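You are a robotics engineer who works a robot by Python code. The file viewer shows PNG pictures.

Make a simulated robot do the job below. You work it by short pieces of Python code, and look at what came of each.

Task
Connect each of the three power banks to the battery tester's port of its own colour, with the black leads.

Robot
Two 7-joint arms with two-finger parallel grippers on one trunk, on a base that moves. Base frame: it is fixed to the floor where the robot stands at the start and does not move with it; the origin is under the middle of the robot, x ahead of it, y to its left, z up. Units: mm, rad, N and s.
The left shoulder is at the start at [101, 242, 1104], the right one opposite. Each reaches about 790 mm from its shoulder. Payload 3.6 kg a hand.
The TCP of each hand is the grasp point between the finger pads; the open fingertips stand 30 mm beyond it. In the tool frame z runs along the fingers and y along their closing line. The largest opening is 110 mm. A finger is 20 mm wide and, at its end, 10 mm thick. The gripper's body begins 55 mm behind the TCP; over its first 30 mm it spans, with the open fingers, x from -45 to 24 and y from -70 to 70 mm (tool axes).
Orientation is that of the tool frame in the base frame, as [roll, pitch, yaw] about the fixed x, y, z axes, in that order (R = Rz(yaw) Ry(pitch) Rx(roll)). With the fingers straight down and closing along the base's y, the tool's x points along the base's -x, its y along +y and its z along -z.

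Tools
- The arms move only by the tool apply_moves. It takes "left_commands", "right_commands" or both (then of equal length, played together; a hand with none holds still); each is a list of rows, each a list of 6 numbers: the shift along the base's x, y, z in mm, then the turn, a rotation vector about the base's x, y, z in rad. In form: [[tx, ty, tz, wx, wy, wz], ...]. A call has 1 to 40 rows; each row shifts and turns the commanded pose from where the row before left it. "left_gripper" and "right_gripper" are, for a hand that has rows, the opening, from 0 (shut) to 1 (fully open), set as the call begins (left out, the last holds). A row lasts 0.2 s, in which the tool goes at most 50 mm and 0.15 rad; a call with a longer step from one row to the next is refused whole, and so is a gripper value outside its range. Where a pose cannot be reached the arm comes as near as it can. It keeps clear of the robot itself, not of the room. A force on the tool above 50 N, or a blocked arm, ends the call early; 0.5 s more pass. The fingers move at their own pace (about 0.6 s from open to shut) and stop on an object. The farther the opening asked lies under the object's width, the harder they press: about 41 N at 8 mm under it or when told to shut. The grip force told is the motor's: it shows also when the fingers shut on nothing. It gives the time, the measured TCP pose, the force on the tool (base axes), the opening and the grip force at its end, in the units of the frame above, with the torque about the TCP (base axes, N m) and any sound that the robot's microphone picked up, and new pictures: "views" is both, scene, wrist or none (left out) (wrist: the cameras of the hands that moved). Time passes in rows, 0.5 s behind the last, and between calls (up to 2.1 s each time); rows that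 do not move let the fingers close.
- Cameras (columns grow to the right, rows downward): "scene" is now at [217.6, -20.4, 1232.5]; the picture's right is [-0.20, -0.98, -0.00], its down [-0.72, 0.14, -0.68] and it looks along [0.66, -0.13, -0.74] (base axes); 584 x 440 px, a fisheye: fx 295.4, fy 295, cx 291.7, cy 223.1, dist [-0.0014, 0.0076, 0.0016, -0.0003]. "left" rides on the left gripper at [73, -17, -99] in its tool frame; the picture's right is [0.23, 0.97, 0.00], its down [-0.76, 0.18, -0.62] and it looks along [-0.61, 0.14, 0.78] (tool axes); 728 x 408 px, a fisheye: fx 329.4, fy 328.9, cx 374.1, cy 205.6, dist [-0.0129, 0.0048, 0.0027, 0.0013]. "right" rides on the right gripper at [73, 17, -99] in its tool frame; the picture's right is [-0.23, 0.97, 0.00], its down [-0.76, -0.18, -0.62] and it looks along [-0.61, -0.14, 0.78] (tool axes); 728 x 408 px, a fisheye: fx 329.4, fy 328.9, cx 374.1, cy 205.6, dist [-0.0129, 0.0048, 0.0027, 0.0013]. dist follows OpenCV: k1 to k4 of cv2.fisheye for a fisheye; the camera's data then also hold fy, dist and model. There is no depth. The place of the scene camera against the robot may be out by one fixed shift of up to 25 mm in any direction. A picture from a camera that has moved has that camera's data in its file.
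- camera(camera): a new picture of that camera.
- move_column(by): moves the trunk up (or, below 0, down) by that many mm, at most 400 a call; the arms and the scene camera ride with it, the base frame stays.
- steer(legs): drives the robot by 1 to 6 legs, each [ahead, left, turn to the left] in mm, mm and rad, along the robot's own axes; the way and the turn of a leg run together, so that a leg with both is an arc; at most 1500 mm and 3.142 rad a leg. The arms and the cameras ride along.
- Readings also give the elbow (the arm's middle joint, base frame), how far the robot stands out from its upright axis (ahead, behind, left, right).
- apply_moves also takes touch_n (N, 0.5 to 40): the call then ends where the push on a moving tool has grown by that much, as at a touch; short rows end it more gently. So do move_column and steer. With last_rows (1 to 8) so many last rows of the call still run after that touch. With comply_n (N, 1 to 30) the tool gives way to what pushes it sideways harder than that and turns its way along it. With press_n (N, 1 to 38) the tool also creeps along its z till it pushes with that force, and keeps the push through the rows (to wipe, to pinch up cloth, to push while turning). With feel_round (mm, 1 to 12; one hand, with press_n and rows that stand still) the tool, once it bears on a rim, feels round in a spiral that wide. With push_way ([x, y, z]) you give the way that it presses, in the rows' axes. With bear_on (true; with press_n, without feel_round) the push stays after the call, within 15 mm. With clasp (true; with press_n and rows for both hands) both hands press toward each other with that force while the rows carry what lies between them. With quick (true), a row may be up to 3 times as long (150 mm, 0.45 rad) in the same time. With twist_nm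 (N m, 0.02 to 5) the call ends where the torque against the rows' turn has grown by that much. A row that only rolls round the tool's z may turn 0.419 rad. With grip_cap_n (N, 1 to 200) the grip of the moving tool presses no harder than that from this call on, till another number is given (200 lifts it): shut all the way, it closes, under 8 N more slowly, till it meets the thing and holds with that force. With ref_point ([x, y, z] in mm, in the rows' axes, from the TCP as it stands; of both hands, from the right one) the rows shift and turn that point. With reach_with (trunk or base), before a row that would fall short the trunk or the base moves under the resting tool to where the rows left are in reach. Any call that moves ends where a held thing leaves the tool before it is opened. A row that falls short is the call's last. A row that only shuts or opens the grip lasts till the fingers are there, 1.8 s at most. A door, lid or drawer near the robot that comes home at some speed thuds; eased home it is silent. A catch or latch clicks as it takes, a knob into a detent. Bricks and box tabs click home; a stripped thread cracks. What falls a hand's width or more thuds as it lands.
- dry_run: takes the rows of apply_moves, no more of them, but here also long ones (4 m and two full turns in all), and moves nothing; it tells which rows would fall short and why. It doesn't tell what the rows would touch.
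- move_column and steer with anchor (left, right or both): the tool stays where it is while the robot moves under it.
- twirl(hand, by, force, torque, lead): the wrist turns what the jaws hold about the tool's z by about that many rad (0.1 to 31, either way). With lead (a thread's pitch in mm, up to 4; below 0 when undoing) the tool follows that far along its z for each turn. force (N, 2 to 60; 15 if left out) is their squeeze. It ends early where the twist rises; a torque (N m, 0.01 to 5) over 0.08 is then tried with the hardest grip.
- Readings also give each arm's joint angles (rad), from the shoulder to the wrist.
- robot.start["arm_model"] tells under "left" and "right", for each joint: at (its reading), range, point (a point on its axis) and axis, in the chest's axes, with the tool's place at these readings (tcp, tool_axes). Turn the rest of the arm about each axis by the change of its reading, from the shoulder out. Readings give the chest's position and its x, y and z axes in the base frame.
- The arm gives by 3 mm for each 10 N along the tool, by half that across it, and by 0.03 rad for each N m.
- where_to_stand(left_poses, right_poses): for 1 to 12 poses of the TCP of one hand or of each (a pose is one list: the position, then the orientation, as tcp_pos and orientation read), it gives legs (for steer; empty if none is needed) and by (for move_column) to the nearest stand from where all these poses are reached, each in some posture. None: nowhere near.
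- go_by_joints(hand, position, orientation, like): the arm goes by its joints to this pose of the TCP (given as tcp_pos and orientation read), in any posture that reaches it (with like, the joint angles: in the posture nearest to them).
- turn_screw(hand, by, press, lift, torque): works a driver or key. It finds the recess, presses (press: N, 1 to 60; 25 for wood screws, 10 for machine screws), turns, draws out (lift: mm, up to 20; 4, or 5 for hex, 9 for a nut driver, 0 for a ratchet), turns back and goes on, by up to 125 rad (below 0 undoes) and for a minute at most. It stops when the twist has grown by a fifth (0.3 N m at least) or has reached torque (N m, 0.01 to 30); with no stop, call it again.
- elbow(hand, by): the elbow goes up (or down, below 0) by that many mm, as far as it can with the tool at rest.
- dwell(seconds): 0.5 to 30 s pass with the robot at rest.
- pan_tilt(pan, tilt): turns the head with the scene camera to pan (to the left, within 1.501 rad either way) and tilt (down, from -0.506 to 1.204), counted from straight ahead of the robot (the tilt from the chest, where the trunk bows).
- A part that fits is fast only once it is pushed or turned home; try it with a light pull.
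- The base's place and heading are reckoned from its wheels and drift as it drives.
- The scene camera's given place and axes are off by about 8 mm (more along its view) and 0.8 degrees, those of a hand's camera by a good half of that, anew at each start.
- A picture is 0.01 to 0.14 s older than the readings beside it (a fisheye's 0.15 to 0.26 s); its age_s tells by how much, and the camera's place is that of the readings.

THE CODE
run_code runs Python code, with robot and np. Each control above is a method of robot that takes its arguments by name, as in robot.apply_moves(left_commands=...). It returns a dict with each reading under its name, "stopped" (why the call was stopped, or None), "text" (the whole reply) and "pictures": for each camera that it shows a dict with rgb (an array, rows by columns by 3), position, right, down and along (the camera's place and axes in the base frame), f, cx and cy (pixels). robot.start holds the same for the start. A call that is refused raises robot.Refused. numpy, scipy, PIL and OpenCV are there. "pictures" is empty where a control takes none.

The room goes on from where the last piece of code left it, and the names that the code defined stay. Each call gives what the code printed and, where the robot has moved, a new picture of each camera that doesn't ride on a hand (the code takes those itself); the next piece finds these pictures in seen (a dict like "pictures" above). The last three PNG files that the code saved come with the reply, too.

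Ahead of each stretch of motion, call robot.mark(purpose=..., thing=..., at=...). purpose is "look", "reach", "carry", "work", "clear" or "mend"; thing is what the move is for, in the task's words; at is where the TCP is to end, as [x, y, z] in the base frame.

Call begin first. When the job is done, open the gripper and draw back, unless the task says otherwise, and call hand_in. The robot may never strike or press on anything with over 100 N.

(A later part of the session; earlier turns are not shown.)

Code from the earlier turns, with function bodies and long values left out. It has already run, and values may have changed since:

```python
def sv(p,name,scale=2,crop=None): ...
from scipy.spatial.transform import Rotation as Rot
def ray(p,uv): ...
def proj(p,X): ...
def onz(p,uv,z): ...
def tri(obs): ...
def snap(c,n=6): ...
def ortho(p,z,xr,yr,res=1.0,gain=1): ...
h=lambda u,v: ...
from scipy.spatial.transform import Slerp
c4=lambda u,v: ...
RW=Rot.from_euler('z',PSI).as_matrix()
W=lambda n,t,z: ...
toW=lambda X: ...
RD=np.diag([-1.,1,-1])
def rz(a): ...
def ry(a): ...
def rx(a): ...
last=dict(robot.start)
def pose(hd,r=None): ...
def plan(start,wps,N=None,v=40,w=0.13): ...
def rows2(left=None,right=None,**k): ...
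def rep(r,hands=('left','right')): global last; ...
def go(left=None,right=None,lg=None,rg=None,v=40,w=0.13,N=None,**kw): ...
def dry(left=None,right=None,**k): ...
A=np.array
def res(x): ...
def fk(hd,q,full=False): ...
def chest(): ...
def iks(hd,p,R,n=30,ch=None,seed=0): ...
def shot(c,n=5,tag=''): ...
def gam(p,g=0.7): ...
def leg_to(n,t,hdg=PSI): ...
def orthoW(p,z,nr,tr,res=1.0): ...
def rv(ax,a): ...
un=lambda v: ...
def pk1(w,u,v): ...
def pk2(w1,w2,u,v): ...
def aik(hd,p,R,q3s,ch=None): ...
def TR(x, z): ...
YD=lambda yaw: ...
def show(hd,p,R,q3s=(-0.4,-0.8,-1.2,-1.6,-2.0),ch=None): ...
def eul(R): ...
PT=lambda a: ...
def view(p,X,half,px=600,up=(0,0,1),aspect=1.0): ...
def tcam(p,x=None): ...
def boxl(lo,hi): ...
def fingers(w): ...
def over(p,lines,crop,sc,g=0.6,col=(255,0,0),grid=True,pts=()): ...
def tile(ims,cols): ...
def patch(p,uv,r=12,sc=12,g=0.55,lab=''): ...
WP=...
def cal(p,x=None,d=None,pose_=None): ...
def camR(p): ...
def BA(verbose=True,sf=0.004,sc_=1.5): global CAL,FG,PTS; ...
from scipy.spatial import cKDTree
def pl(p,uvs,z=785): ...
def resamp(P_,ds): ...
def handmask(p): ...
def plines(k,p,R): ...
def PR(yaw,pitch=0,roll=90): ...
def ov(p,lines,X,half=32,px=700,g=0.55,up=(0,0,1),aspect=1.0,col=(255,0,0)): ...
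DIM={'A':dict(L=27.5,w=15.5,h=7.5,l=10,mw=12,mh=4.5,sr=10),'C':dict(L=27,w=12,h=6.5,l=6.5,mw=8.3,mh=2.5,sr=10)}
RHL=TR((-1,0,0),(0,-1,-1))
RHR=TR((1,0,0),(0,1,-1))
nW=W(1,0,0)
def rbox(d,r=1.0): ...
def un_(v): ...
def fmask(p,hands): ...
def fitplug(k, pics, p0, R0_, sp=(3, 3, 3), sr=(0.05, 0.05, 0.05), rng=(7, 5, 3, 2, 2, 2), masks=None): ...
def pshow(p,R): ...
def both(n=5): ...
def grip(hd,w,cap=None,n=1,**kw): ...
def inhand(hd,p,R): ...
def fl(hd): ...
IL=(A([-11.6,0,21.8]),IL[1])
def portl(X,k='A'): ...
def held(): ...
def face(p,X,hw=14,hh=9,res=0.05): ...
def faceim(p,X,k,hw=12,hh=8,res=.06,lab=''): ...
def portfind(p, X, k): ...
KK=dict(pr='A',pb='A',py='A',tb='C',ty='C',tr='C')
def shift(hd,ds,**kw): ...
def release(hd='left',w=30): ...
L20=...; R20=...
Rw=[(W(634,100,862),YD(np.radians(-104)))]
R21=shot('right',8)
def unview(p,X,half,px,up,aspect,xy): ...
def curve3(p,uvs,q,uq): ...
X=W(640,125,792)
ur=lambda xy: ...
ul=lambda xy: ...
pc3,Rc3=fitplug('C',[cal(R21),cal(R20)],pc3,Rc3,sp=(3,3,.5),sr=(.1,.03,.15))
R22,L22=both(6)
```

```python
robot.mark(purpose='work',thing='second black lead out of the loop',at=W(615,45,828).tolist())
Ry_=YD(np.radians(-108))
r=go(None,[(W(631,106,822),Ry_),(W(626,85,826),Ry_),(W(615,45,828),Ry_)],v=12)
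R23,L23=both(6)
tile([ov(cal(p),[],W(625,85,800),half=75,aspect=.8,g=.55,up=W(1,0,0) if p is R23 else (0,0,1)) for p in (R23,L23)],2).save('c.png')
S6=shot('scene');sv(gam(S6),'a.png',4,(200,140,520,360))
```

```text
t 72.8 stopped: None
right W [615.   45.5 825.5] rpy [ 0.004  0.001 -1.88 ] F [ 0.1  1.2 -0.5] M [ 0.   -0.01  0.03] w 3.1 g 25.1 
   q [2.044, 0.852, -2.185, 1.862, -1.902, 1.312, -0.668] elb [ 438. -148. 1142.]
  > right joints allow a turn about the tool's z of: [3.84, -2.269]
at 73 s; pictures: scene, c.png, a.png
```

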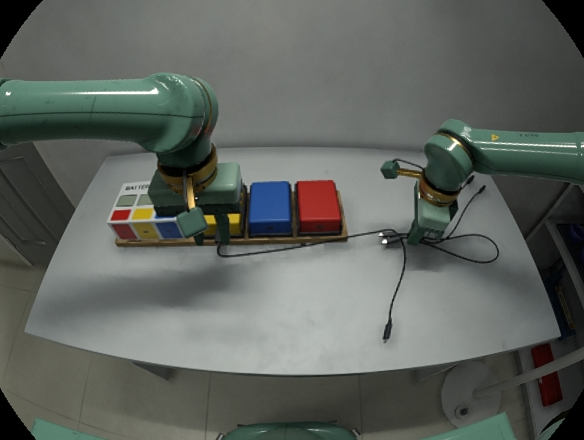

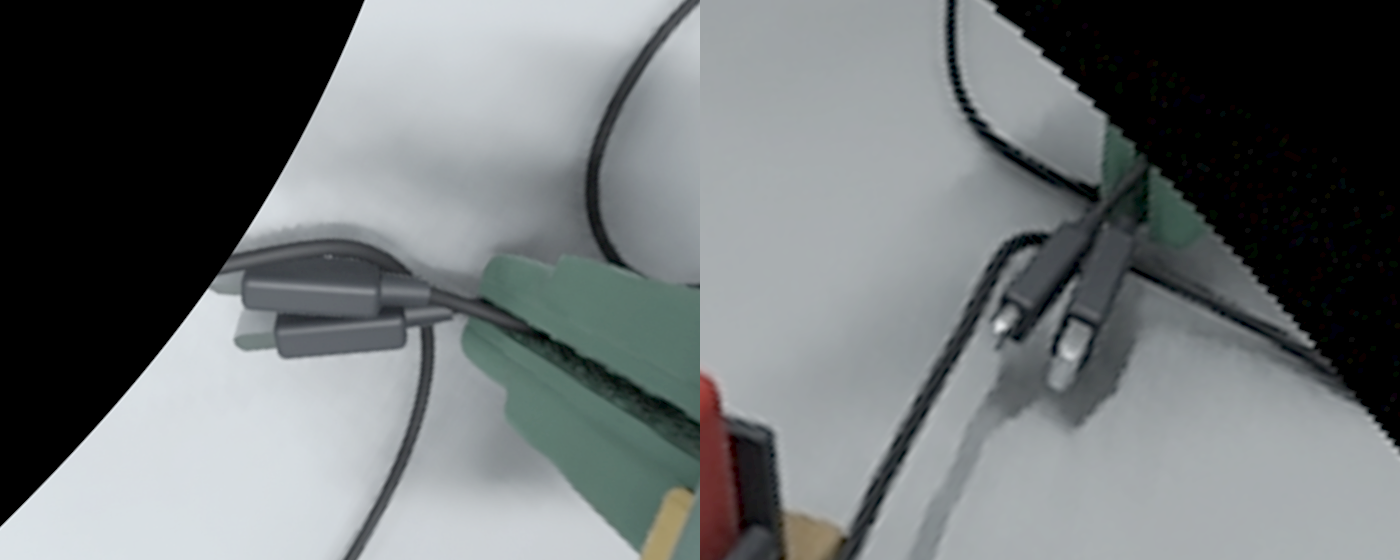

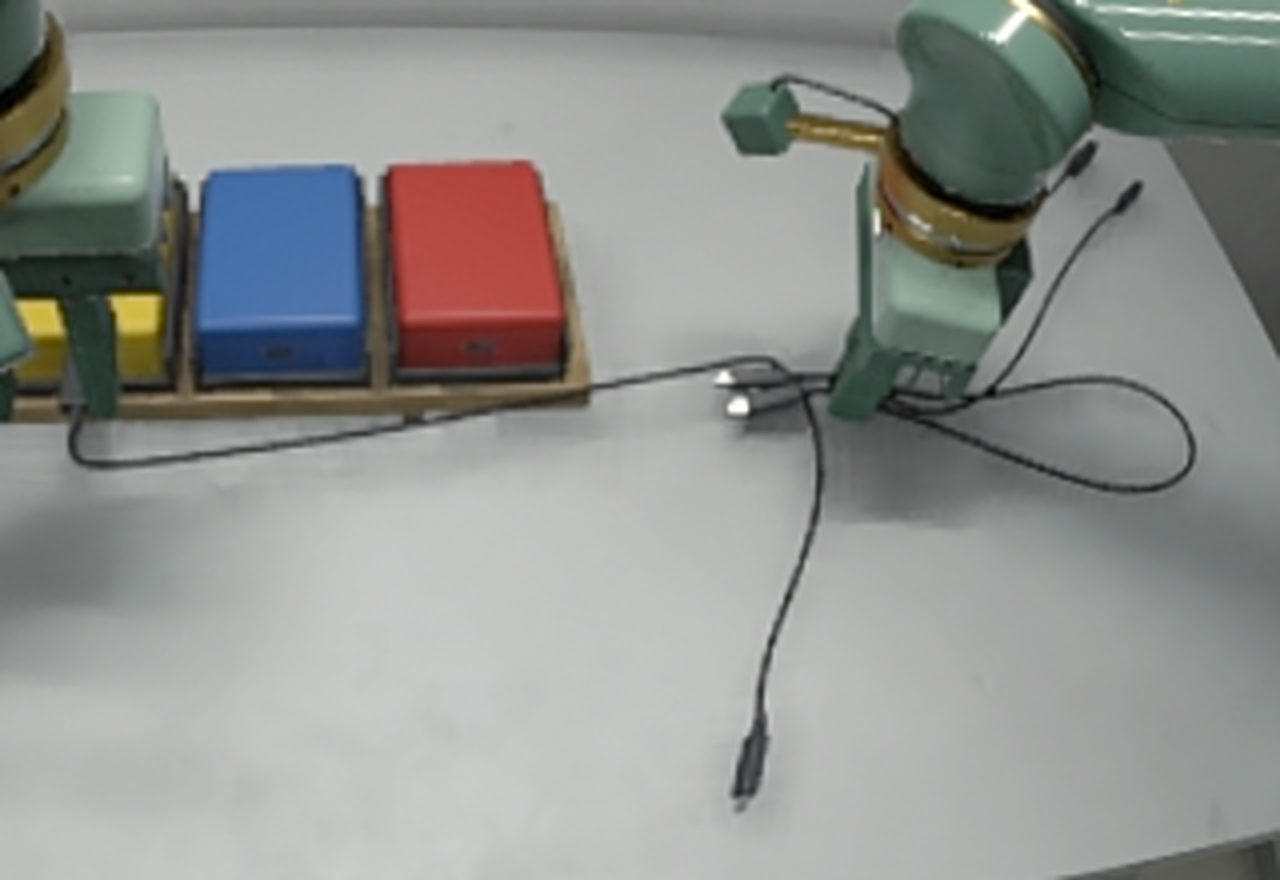

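```python
H=W(545,320,885)
Lst=(H-11*nW-RHL[:,2]*(23+65),RHL)
Rh=(H-RHR@A([52,0,32]),RHR)
Rw=[(W(605,55,900),Ry_),(W(545,180,930),RW@rx(.3)@rz(np.radians(-135))@RD),Rh]
t=robot.dry_run(**rows2([Lst],Rw))['text'];print(t)
if 'every row' in t:
    robot.mark(purpose='carry',thing='second black lead',at=Rh[0].tolist())
    r=go([Lst],Rw,lg=34)
    R24,L24=both(6);S7=shot('scene');sv(gam(R24),'a.png',2);sv(gam(L24),'b.png',2);sv(gam(S7),'c.png',4,(200,140,520,360))
```

```text
every row is in reach
t 77.3 stopped: None
left W [536.  383.9 945.6] rpy [-0.79   0.004  0.001] F [ 0.7  0.1 -0.2] M [ 0.01 -0.03 -0.01] w 33.6 g 0.0 
   q [1.758, 0.932, -1.611, 2.211, 2.044, -0.913, 1.391] elb [ 424.  783. 1095.]
right W [494.7 297.6 910.6] rpy [-0.787 -0.01   3.139] F [-0.4  0.  -0.5] M [-0.01  0.04  0.  ] w 3.1 g 25.6 
   q [1.714, 0.752, -1.712, 2.304, -1.951, 0.787, 1.37] elb [ 463. -121. 1076.]
  > left joints allow a turn about the tool's z of: [4.712, -2.443]
  > right joints allow a turn about the tool's z of: [2.618, -5.934]
at 77 s; pictures: scene, a.png, b.png, c.png
```

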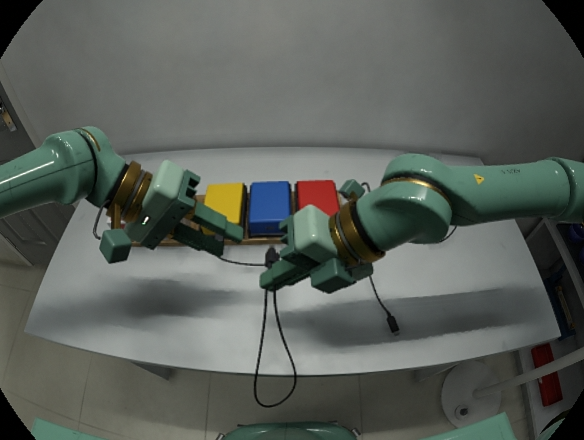

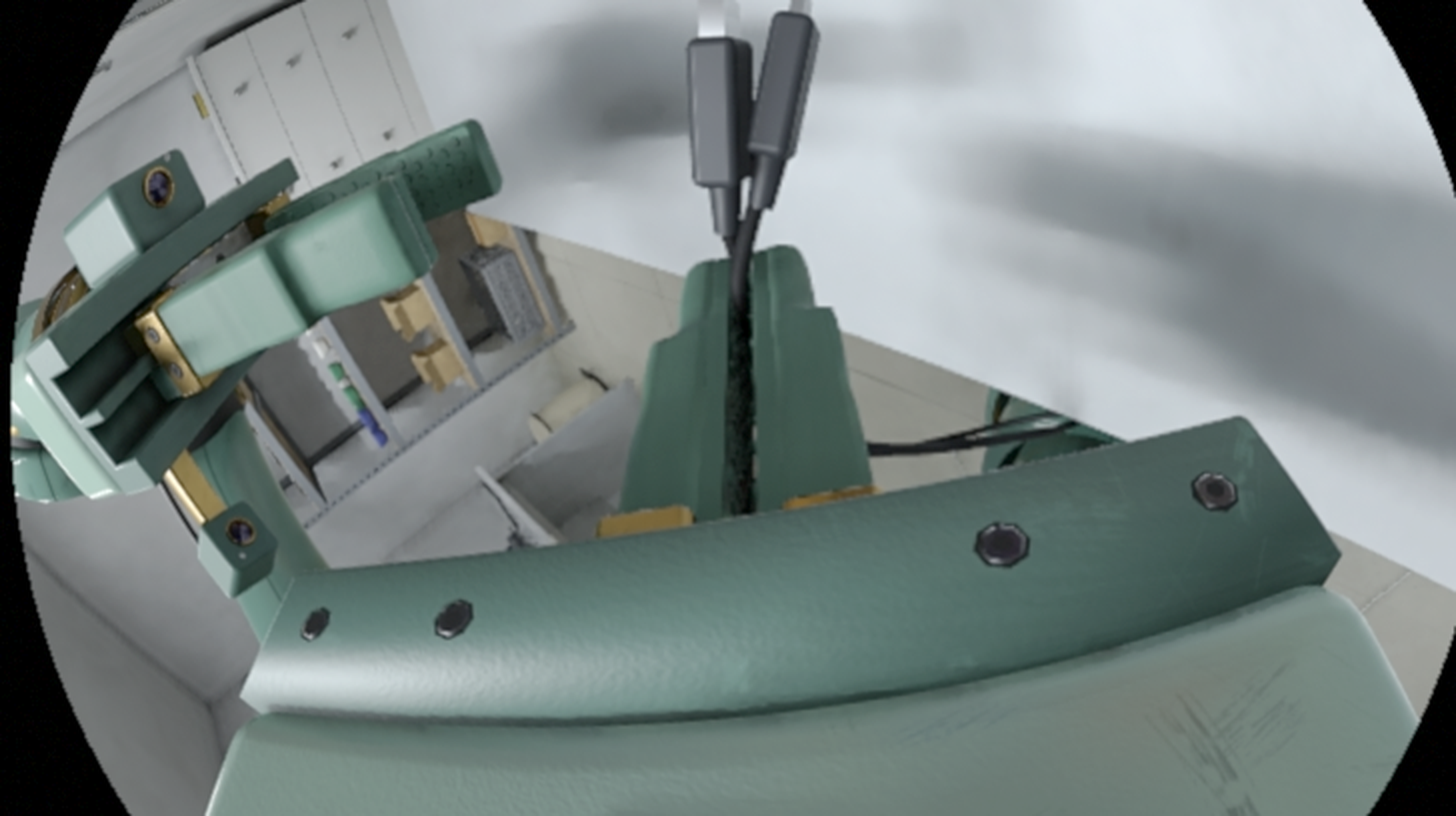

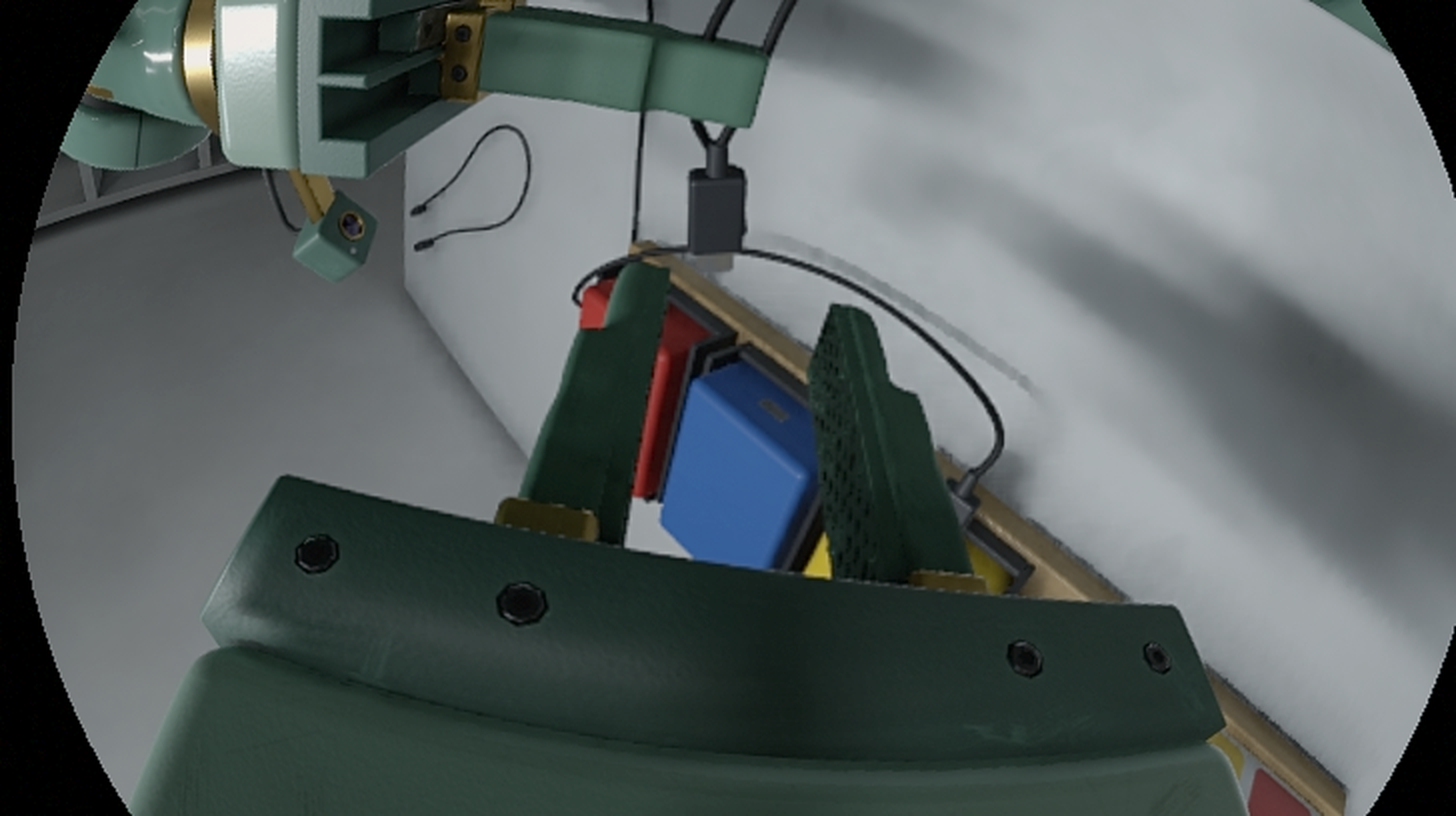

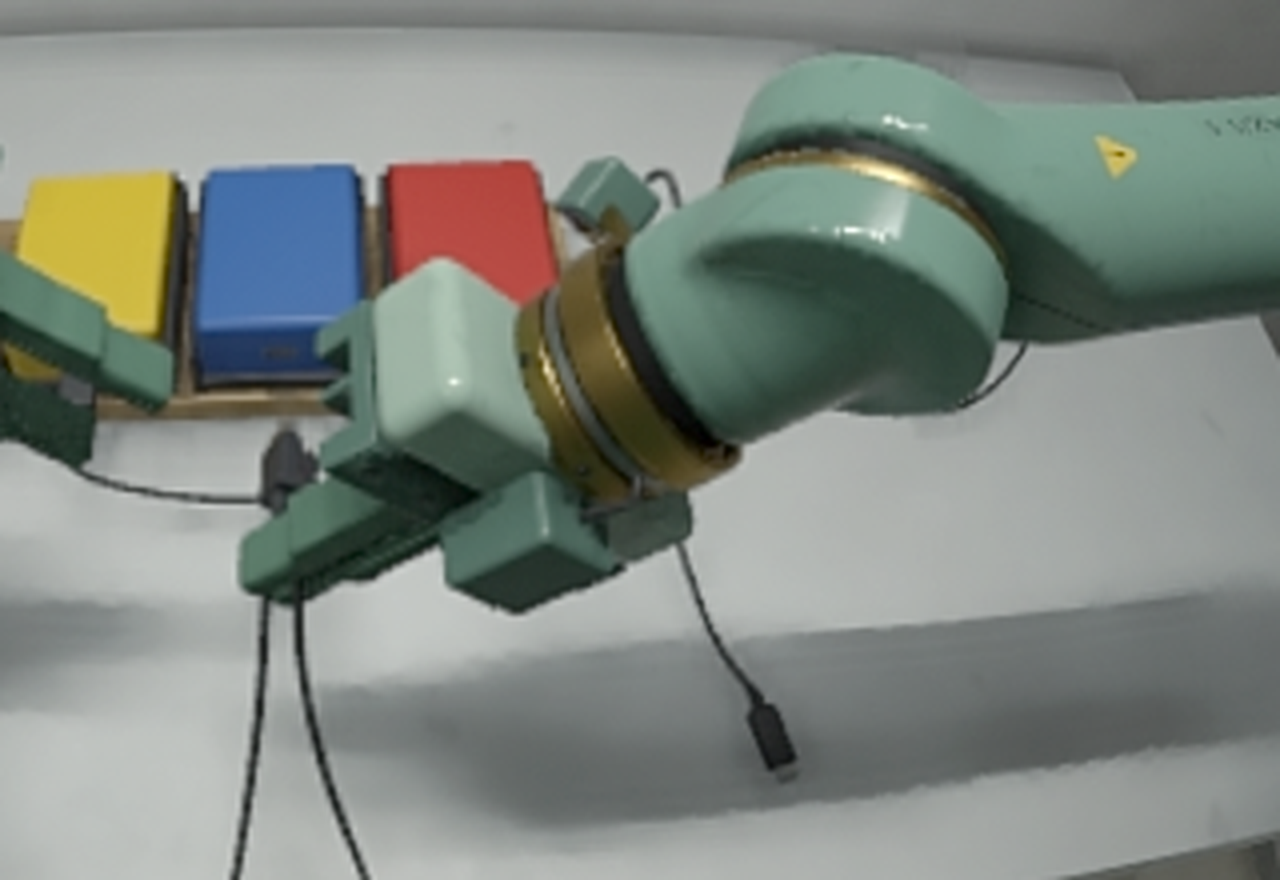

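```python
def frame(a,w):
    a=un(a);w=un(w-a*(a@w));return np.stack([a,w,np.cross(a,w)],1)
f_=tri([(cal(R24),h(720,42)),(cal(L24),h(714,246))]);b_=tri([(cal(R24),h(727,236)),(cal(L24),h(717,143))]);print(toW(f_[0]),f_[1],toW(b_[0]),b_[1],np.linalg.norm(f_[0]-b_[0]))
Rp=frame(f_[0]-b_[0],-pose('right')[1][:,2]);pp=f_[0]
pp,Rp=fitplug('A',[cal(R24),cal(L24)],pp,Rp,sp=(3,3,3),sr=(.2,.1,.1),rng=(4,3,3,2,2,2));pshow(pp,Rp);print(inhand('right',pp,Rp))
ppC=cal(R24)['position']+ray(cal(R24),h(797,22))*np.linalg.norm(pp-cal(R24)['position']);bC=cal(R24)['position']+ray(cal(R24),h(760,207))*(np.linalg.norm(b_[0]-cal(R24)['position'])-3)
RpC=frame(ppC-bC,-pose('right')[1][:,2])
ppC,RpC=fitplug('C',[cal(R24)],ppC,RpC,sp=(3,5,3),sr=(.2,.1,.2),rng=(4,3,3,2,2,2));pshow(ppC,RpC);print('C in A',Rp.T@(ppC-pp),Rp.T@(ppC-27*RpC[:,0]-pp))
tile([ov(cal(p),plines('A',pp,Rp)+plines('C',ppC,RpC)*(p is R24),pp-Rp[:,0]*20,half=36,aspect=.8,up=pose('right')[1][:,1]*-1 if p is R24 else Rp[:,1]) for p in (R24,L24)],2).save('c.png')
```

```text
[548.176 313.231 884.601] [array([1. , 1.1]), array([-0.1,  0.9])] [512.152 314.378 895.089] [array([-0. , -0.1]), array([-0. , -0.1])] 37.53696898144623
fit A n 170 med 0.44 bias 0.13 dx [ 0.879 -0.575  0.529 -0.144  0.007 -0.02 ]
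  plug W [548.8 313.3 883.6] yaw,pitch,roll [ -0.7  16.8 128. ]
(array([54.343,  7.561, 29.874]), array([[ 0.96 ,  0.215, -0.179],
       [ 0.204, -0.1  ,  0.974],
       [ 0.191, -0.972, -0.14 ]]))
fit C n 87 med 0.2 bias 0.0 dx [ 1.399  0.791 -0.317  0.223  0.015  0.081]
  plug W [550.7 303.  874. ] yaw,pitch,roll [-12.   22.7 147.1]
C in A [ 4.672 -0.527 13.333] [-21.723  -1.219   7.691]
at 77 s; pictures: c.png
```

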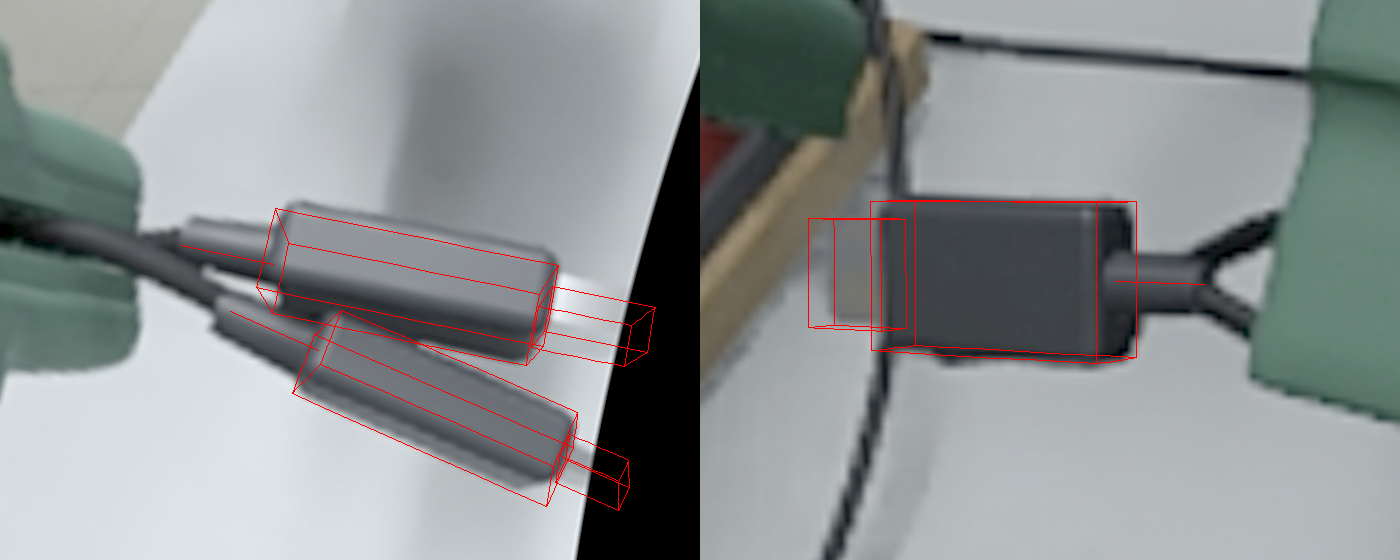

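```python
Rp=Rp@rx(np.radians(-3))
RLg=Rp@IL[1].T;Lg=(pp-RLg@A([-14,0,27]),RLg);Lm=(Lg[0]-RLg[:,2]*25,RLg);print(toW(Lg[0]))
t=robot.dry_run(**rows2([Lm,Lg],None,v=18))['text'];print(t)
if 'every row' in t:
    robot.mark(purpose='reach',thing='second black lead, USB-A plug (pass to the left hand)',at=Lg[0].tolist())
    r=go([Lm,Lg],None,v=18)
    R25,L25=both(5)
    print(inhand('left',pp,Rp))
    pp2,Rp2=fitplug('A',[cal(L24),cal(L25)],pp,Rp,sp=(1,1,1),sr=(.05,.02,.02),rng=(4,3,2,2));print(inhand('left',pp2,Rp2))
    tile([ov(cal(p),plines('A',pp,Rp),pp-Rp[:,0]*18,half=36,aspect=.8,up=pose('right')[1][:,1]*-1 if p is R25 else Rp[:,1]) for p in (R25,L25)],2).save('c.png')
```

```text
[540.139 335.486 902.467]
every row is in reach
t 79.0 stopped: None
left W [538.9 334.4 902.2] rpy [-0.965  0.295 -0.019] F [-0.3 -0.6  0. ] M [ 0.05 -0.02  0.02] w 33.6 g 0.1 
   q [1.531, 0.771, -1.571, 1.991, 2.288, -0.831, 1.196] elb [ 448.  749. 1039.]
  > left joints allow a turn about the tool's z of: [4.712, -2.269]
(array([-15.297,   0.239,  25.606]), array([[-1.   , -0.002, -0.006],
       [ 0.002, -1.   ,  0.002],
       [-0.006,  0.002,  1.   ]]))
fit A n 163 med 0.32 bias 0.09 dx [-0.8    0.064 -0.334 -0.047 -0.011  0.013]
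(array([-14.494,   0.172,  25.277]), array([[-1.   ,  0.01 ,  0.005],
       [-0.011, -0.999, -0.045],
       [ 0.005, -0.045,  0.999]]))
at 79 s; pictures: scene, c.png
```

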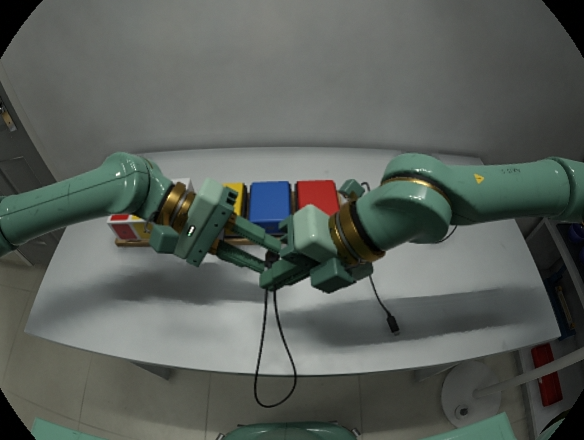

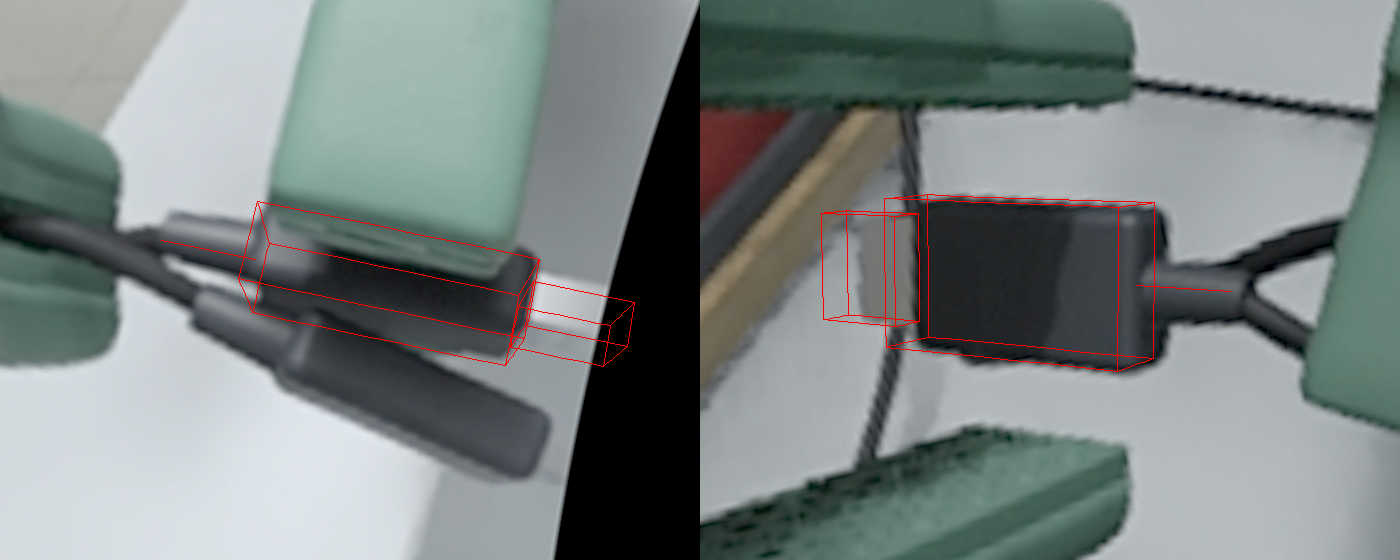

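```python
r=grip('left',0,cap=200,n=4)
R26,L26=both(5)
if 14.5<last['left_width']<17.5:
    r=grip('right',0,cap=4,n=2)
    Rr_=pose('right')[1];d=Rr_@A([0,.4,-2])
    robot.mark(purpose='work',thing='second black lead: part its two ends',at=(pose('right')[0]+5*d).tolist())
    r=rep(robot.apply_moves(right_commands=[[*d,0,0,0]]*5,touch_n=8))
R27,L27=both(5)
tile([ov(cal(p),[],pp-Rp[:,0]*28,half=45,aspect=.8,up=pose('right')[1][:,1]*-1 if p['cam']=='right' else Rp[:,1]) for p in (R26,L26,R27,L27)],2).save('c.png')
```

```text
t 80.5 stopped: None
left W [538.9 334.6 902. ] rpy [-0.964  0.293 -0.017] F [0.3 0.9 0.3] M [ 0.06 -0.08  0.  ] w 15.8 g 41.4 
   q [1.532, 0.771, -1.571, 1.991, 2.285, -0.829, 1.197] elb [ 448.  749. 1039.]
  > left joints allow a turn about the tool's z of: [4.712, -2.269]
t 81.0 stopped: None
right W [495.2 297.7 909. ] rpy [-0.787 -0.006  3.138] F [0.2 0.5 1.6] M [ 0.03 -0.02 -0.01] w 3.4 g 6.2 
   q [1.714, 0.754, -1.712, 2.307, -1.953, 0.787, 1.37] elb [ 466. -124. 1078.]
  > right joints allow a turn about the tool's z of: [2.618, -5.934]
t 82.4 stopped: None
left W [538.9 332.9 902.1] rpy [-0.968  0.297 -0.016] F [-0.2 -3.5 -0.1] M [-0.06  0.03  0.08] w 15.8 g 41.4 
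   q [1.531, 0.77, -1.571, 1.993, 2.283, -0.824, 1.199] elb [ 448.  749. 1039.]
right W [493.1 289.6 914. ] rpy [-0.789 -0.008  3.141] F [ 1.2  3.5 -1.8] M [ 0.05 -0.02  0.  ] w 3.4 g 5.8 
   q [1.724, 0.787, -1.703, 2.323, -1.918, 0.794, 1.337] elb [ 461. -131. 1087.]
  > right joints allow a turn about the tool's z of: [2.618, -5.934]
at 88 s; pictures: scene, c.png
```

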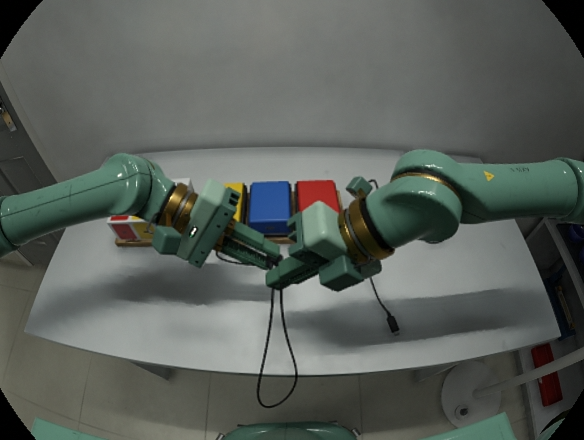

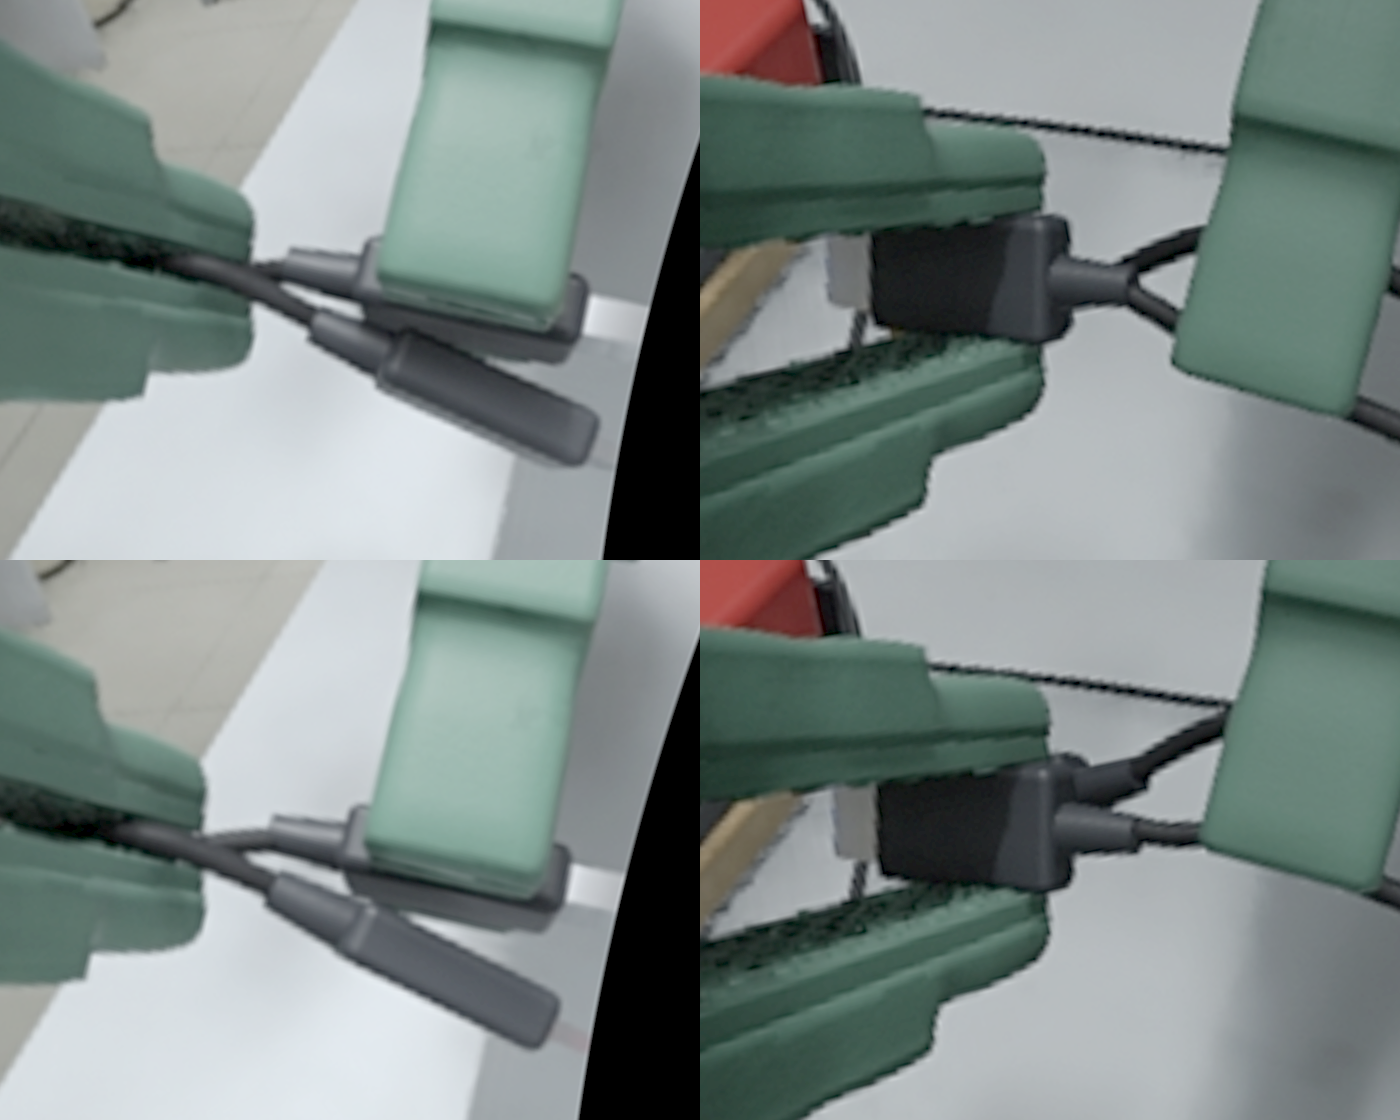

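```python
d=Rr_@A([0.1,-.1,-2])
r=rep(robot.apply_moves(right_commands=[[*d,0,0,0]]*7,touch_n=6,grip_cap_n=3))
R28,L28=both(5)
tile([ov(cal(p),[],pp-Rp[:,0]*35,half=55,aspect=.8,up=pose('right')[1][:,1]*-1 if p['cam']=='right' else Rp[:,1]) for p in (R28,L28)],2).save('c.png')
```

```text
t 89.0 stopped: stopped in row 4 (right hand): the force on the tool changed by as much as was asked; the commanded pose now lies on the row's line, as far along as the tool got
left W [538.9 332.9 901.9] rpy [-0.961  0.287 -0.011] F [ 1.4 -3.   0.3] M [-0.03  0.01  0.09] w 15.4 g 41.0 
   q [1.539, 0.771, -1.578, 2.004, 2.262, -0.815, 1.215] elb [ 450.  751. 1040.]
right W [492.7 285.7 918.8] rpy [-0.789 -0.01   3.141] F [-1.2  2.3  0.5] M [0.03 0.04 0.03] w 3.4 g 6.2 
   q [1.73, 0.798, -1.698, 2.327, -1.899, 0.801, 1.321] elb [ 458. -132. 1083.]
  > right joints allow a turn about the tool's z of: [2.618, -5.934]
  > stopped in row 4 (right hand): the force on the tool changed by as much as was asked; the commanded pose now lies on the row's line, as far along as the tool got
at 89 s; pictures: scene, c.png
```

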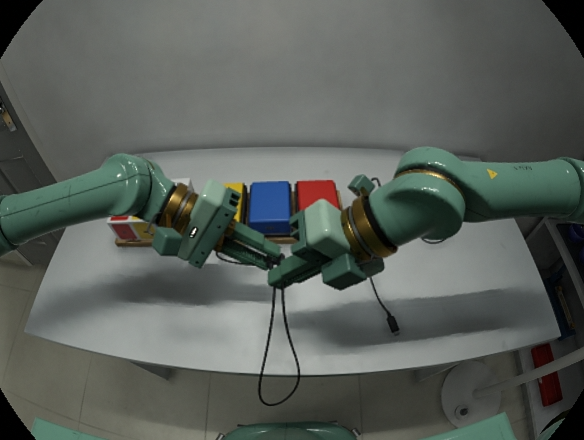

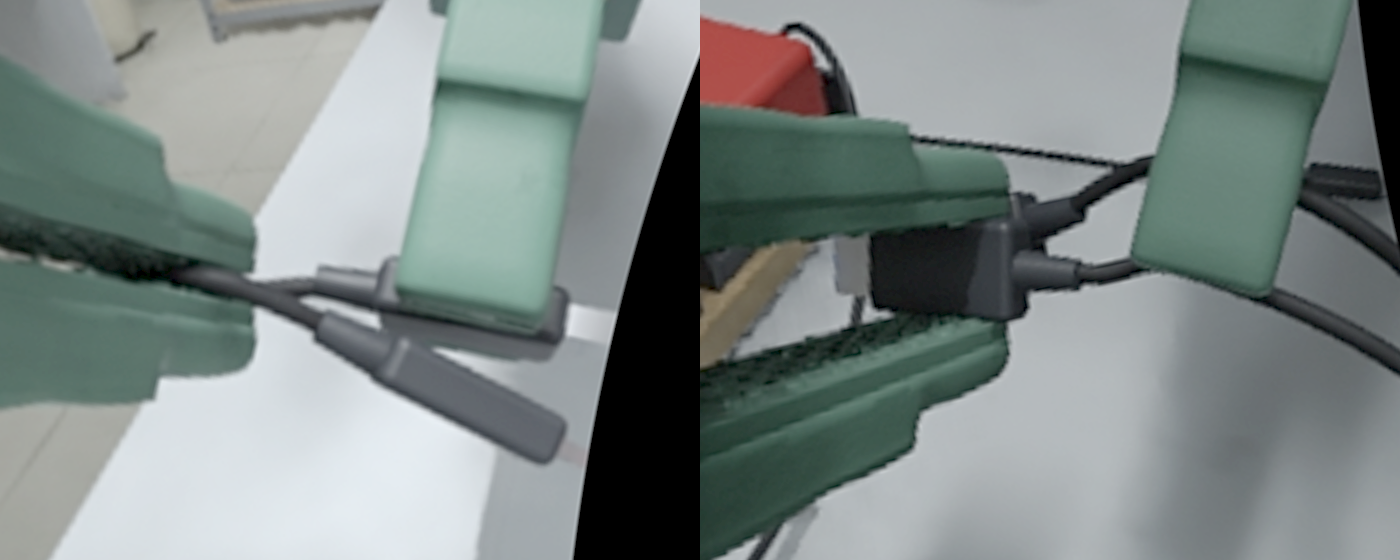

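```python
d=Rr_@A([0.4,.1,-2.5])
r=rep(robot.apply_moves(right_commands=[[*d,0,0,0]]*8,touch_n=9))
R29,L29=both(5)
tile([ov(cal(p),[],pp-Rp[:,0]*35,half=55,aspect=.8,up=pose('right')[1][:,1]*-1 if p['cam']=='right' else Rp[:,1]) for p in (R29,L29)],2).save('c.png')
```

```text
t 91.2 stopped: None
left W [539.2 333.4 901.5] rpy [-0.957  0.289 -0.014] F [ 0.7 -0.1  0.9] M [-0.01 -0.01 -0.04] w 15.4 g 41.1 
   q [1.538, 0.771, -1.578, 2.0, 2.265, -0.82, 1.211] elb [ 449.  750. 1040.]
right W [496.  272.3 931. ] rpy [-0.788 -0.006  3.138] F [-0.7  0.2 -0.2] M [-0.01 -0.04 -0.02] w 3.4 g 5.9 
   q [1.756, 0.855, -1.676, 2.342, -1.826, 0.824, 1.253] elb [ 447. -146. 1091.]
  > right joints allow a turn about the tool's z of: [2.618, -4.363]
at 92 s; pictures: scene, c.png
```

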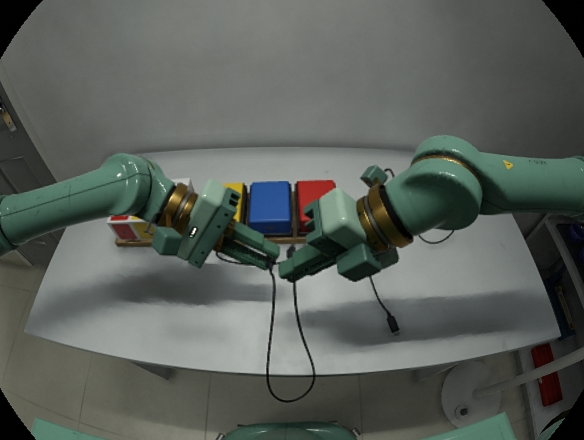

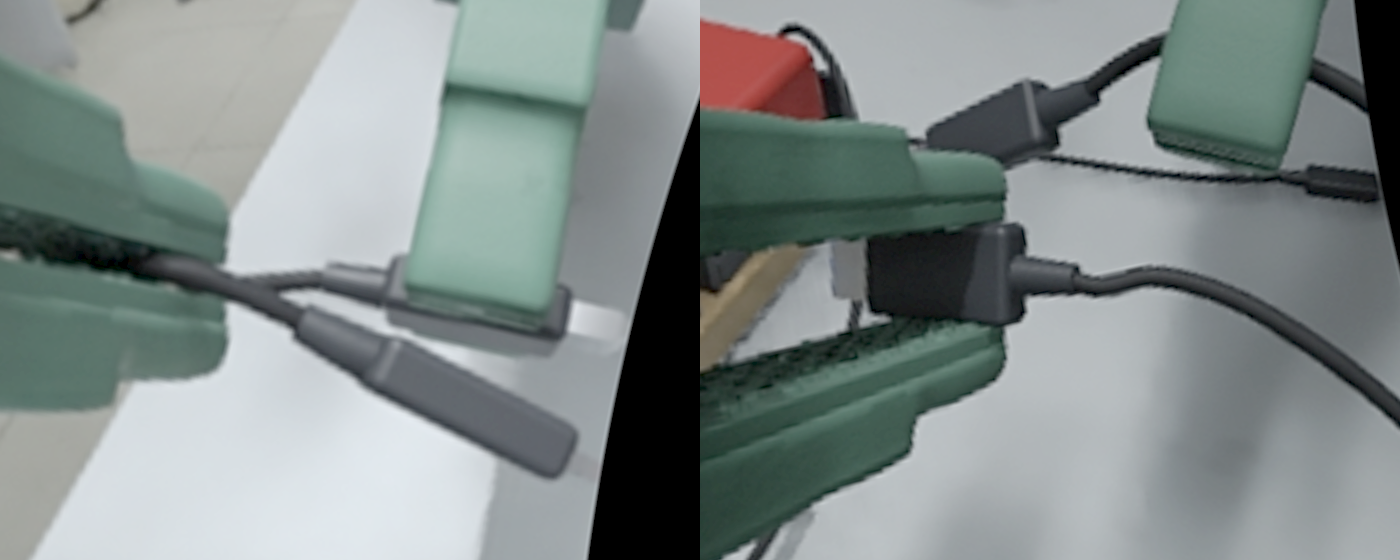

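```python
DIM['A'].update(L=27.5,l=9.5)
I0=A([[-1,0,0],[0,-1,0],[0,0,1.]]);IL=(A([-14.0,0,25.3]),I0)
pp,Rp=held()
pp2,Rp2=fitplug('A',[cal(R29),cal(L29)],pp,Rp,sp=(1.5,.5,1.5),sr=(.02,.05,.01),rng=(3,3,2,2,2));print(inhand('left',pp2,Rp2))
tile([ov(cal(p),plines('A',*q)+fl('left')*(p is R29),pp-Rp[:,0]*14,half=28,aspect=.7,up=-Rp[:,2] if p['cam']=='right' else Rp[:,1]) for q in ((pp,Rp),(pp2,Rp2)) for p in (R29,L29)],2).save('c.png')
```

```text
fit A n 73 med 0.43 bias -0.02 dx [-0.942  0.242  0.318 -0.001 -0.018 -0.003]
(array([-13.058,  -0.242,  25.618]), array([[-1.   , -0.003,  0.018],
       [ 0.003, -1.   , -0.001],
       [ 0.018, -0.001,  1.   ]]))
at 92 s; pictures: c.png
```

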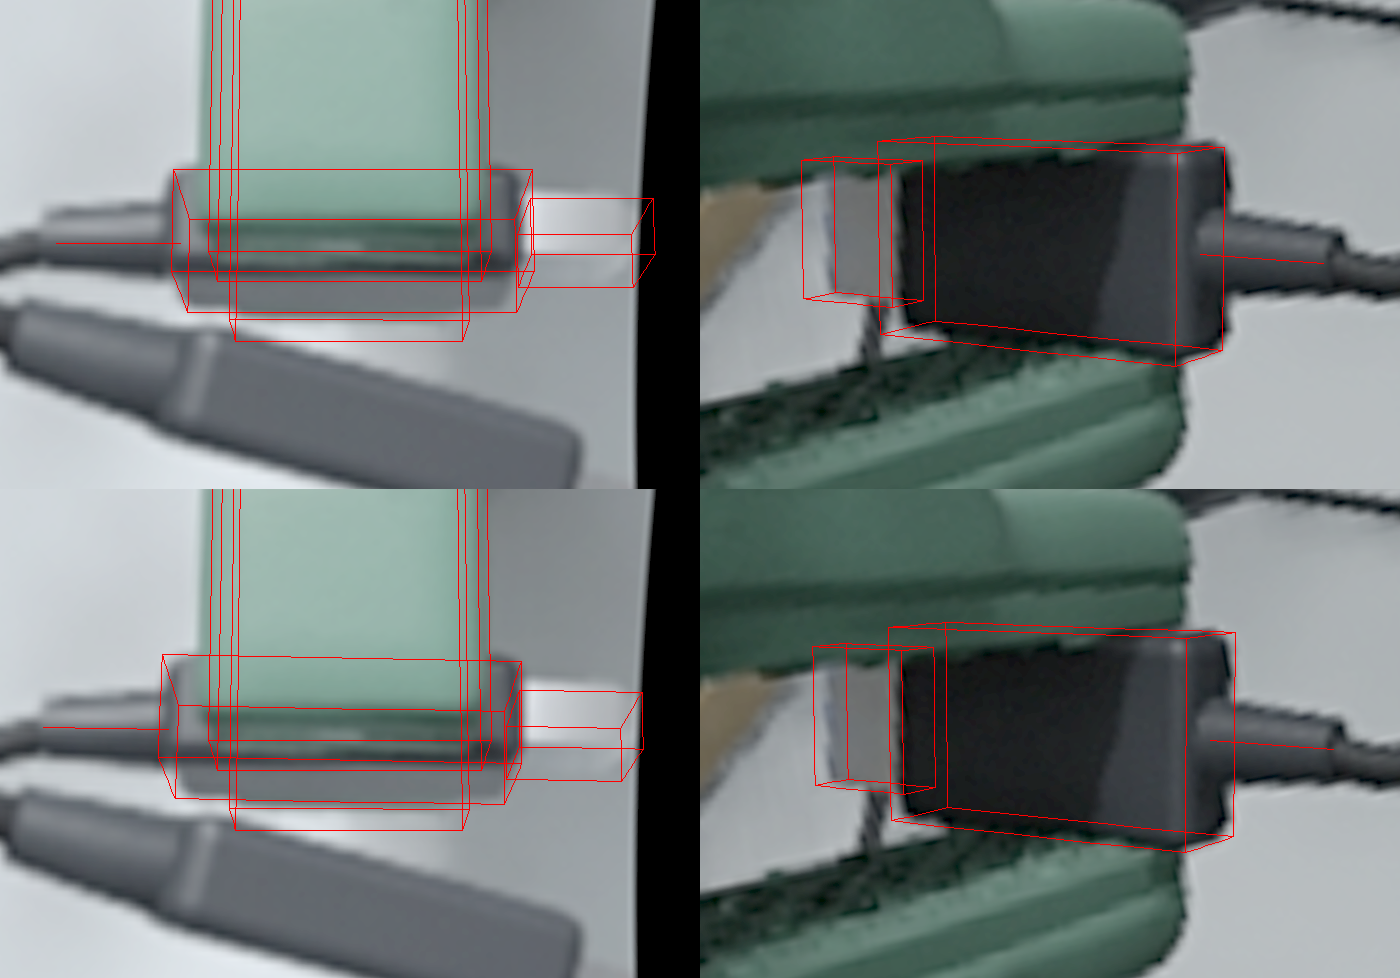

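```python
BA(False)
IL=(A([-13.2,0,25.3]),I0@ry(-.01));RI=RW@ry(-.01)@RD
print((RI@IL[1])[:,0])
Lp=(PTS['pb']+A([0,0,.3])-nW*22-RI@IL[0],RI);print(toW(Lp[0]))
pl_,Rl_=pose('left');Lm=(W(570,340,880),Slerp([0,1],Rot.from_matrix([Rl_,RI]))(.55).as_matrix())
Rw=[(W(485,165,925),RHR)]
t=robot.dry_run(**rows2([Lm,Lp],Rw))['text'];print(t)
if 'every row' in t:
    robot.mark(purpose='carry',thing='second black lead to the blue power bank',at=Lp[0].tolist())
    r=go(None,[(W(492,235,935),RHR)],grip_cap_n=15)
    r=go([Lm,Lp],Rw)
    R30,L30=both(6);sv(gam(L30),'b.png',2);pp,Rp=held();pshow(pp,Rp);print(toW(PTS['pb']))
    tile([ov(cal(L30),ls,pp+Rp[:,0]*12,half=20,aspect=.9,g=.55) for ls in ([],plines('A',pp,Rp)+portl(PTS['pb']))],2).save('c.png')
```

```text
rms [0.84, 0.37, 1.11, 0.76]
L [ 0.909  0.091  3.064 -0.004  0.003 -0.002 -0.    -1.101 -0.543] 
R [-6.119 -2.867  2.28   0.001  0.004  0.006  0.003 -0.296 -0.818] 
sd [0.416 0.201 0.543 0.003 0.004 0.001 0.002 1.201 0.878] 
finger [ 9.559  1.068 30.052  0.062] screw [ 23.48  -64.391  25.24   45.991] odo [ 3.876  9.13  -0.004]
[ 0.93  -0.368  0.   ]
[601.179 316.715 849.633]
every row is in reach
t 92.6 stopped: None
right W [493.6 235.9 934.5] rpy [-0.783  0.001  3.142] F [ 0.4  0.1 -0.4] M [-0.01  0.01  0.01] w 2.9 g 13.9 
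   q [1.761, 0.991, -1.665, 2.381, -1.721, 0.852, 1.091] elb [ 414. -179. 1092.]
  > right joints allow a turn about the tool's z of: [1.92, -4.014]
t 95.3 stopped: None
left W [600.1 315.5 850.7] rpy [ 0.001 -0.006  0.006] F [0.1 0.6 1.2] M [-0.02  0.   -0.01] w 15.4 g 40.3 
   q [1.97, 0.157, -1.983, 1.634, 2.119, -1.398, 1.81] elb [ 525.  576. 1144.]
right W [481.9 164.  926. ] rpy [-0.783 -0.001  3.14 ] F [0.7 0.7 0. ] M [-0.01  0.03 -0.04] w 2.9 g 14.6 
   q [1.712, 1.267, -1.656, 2.409, -1.539, 0.911, 0.724] elb [ 338. -222. 1093.]
  > left joints allow a turn about the tool's z of: [5.411, -1.745]
  > right joints allow a turn about the tool's z of: [2.269, -3.665]
  plug W [613.5 315.6 825.5] yaw,pitch,roll [   0.4    0.2 -180. ]
[636.631 316.715 824.167]
at 95 s; pictures: scene, b.png, c.png
```

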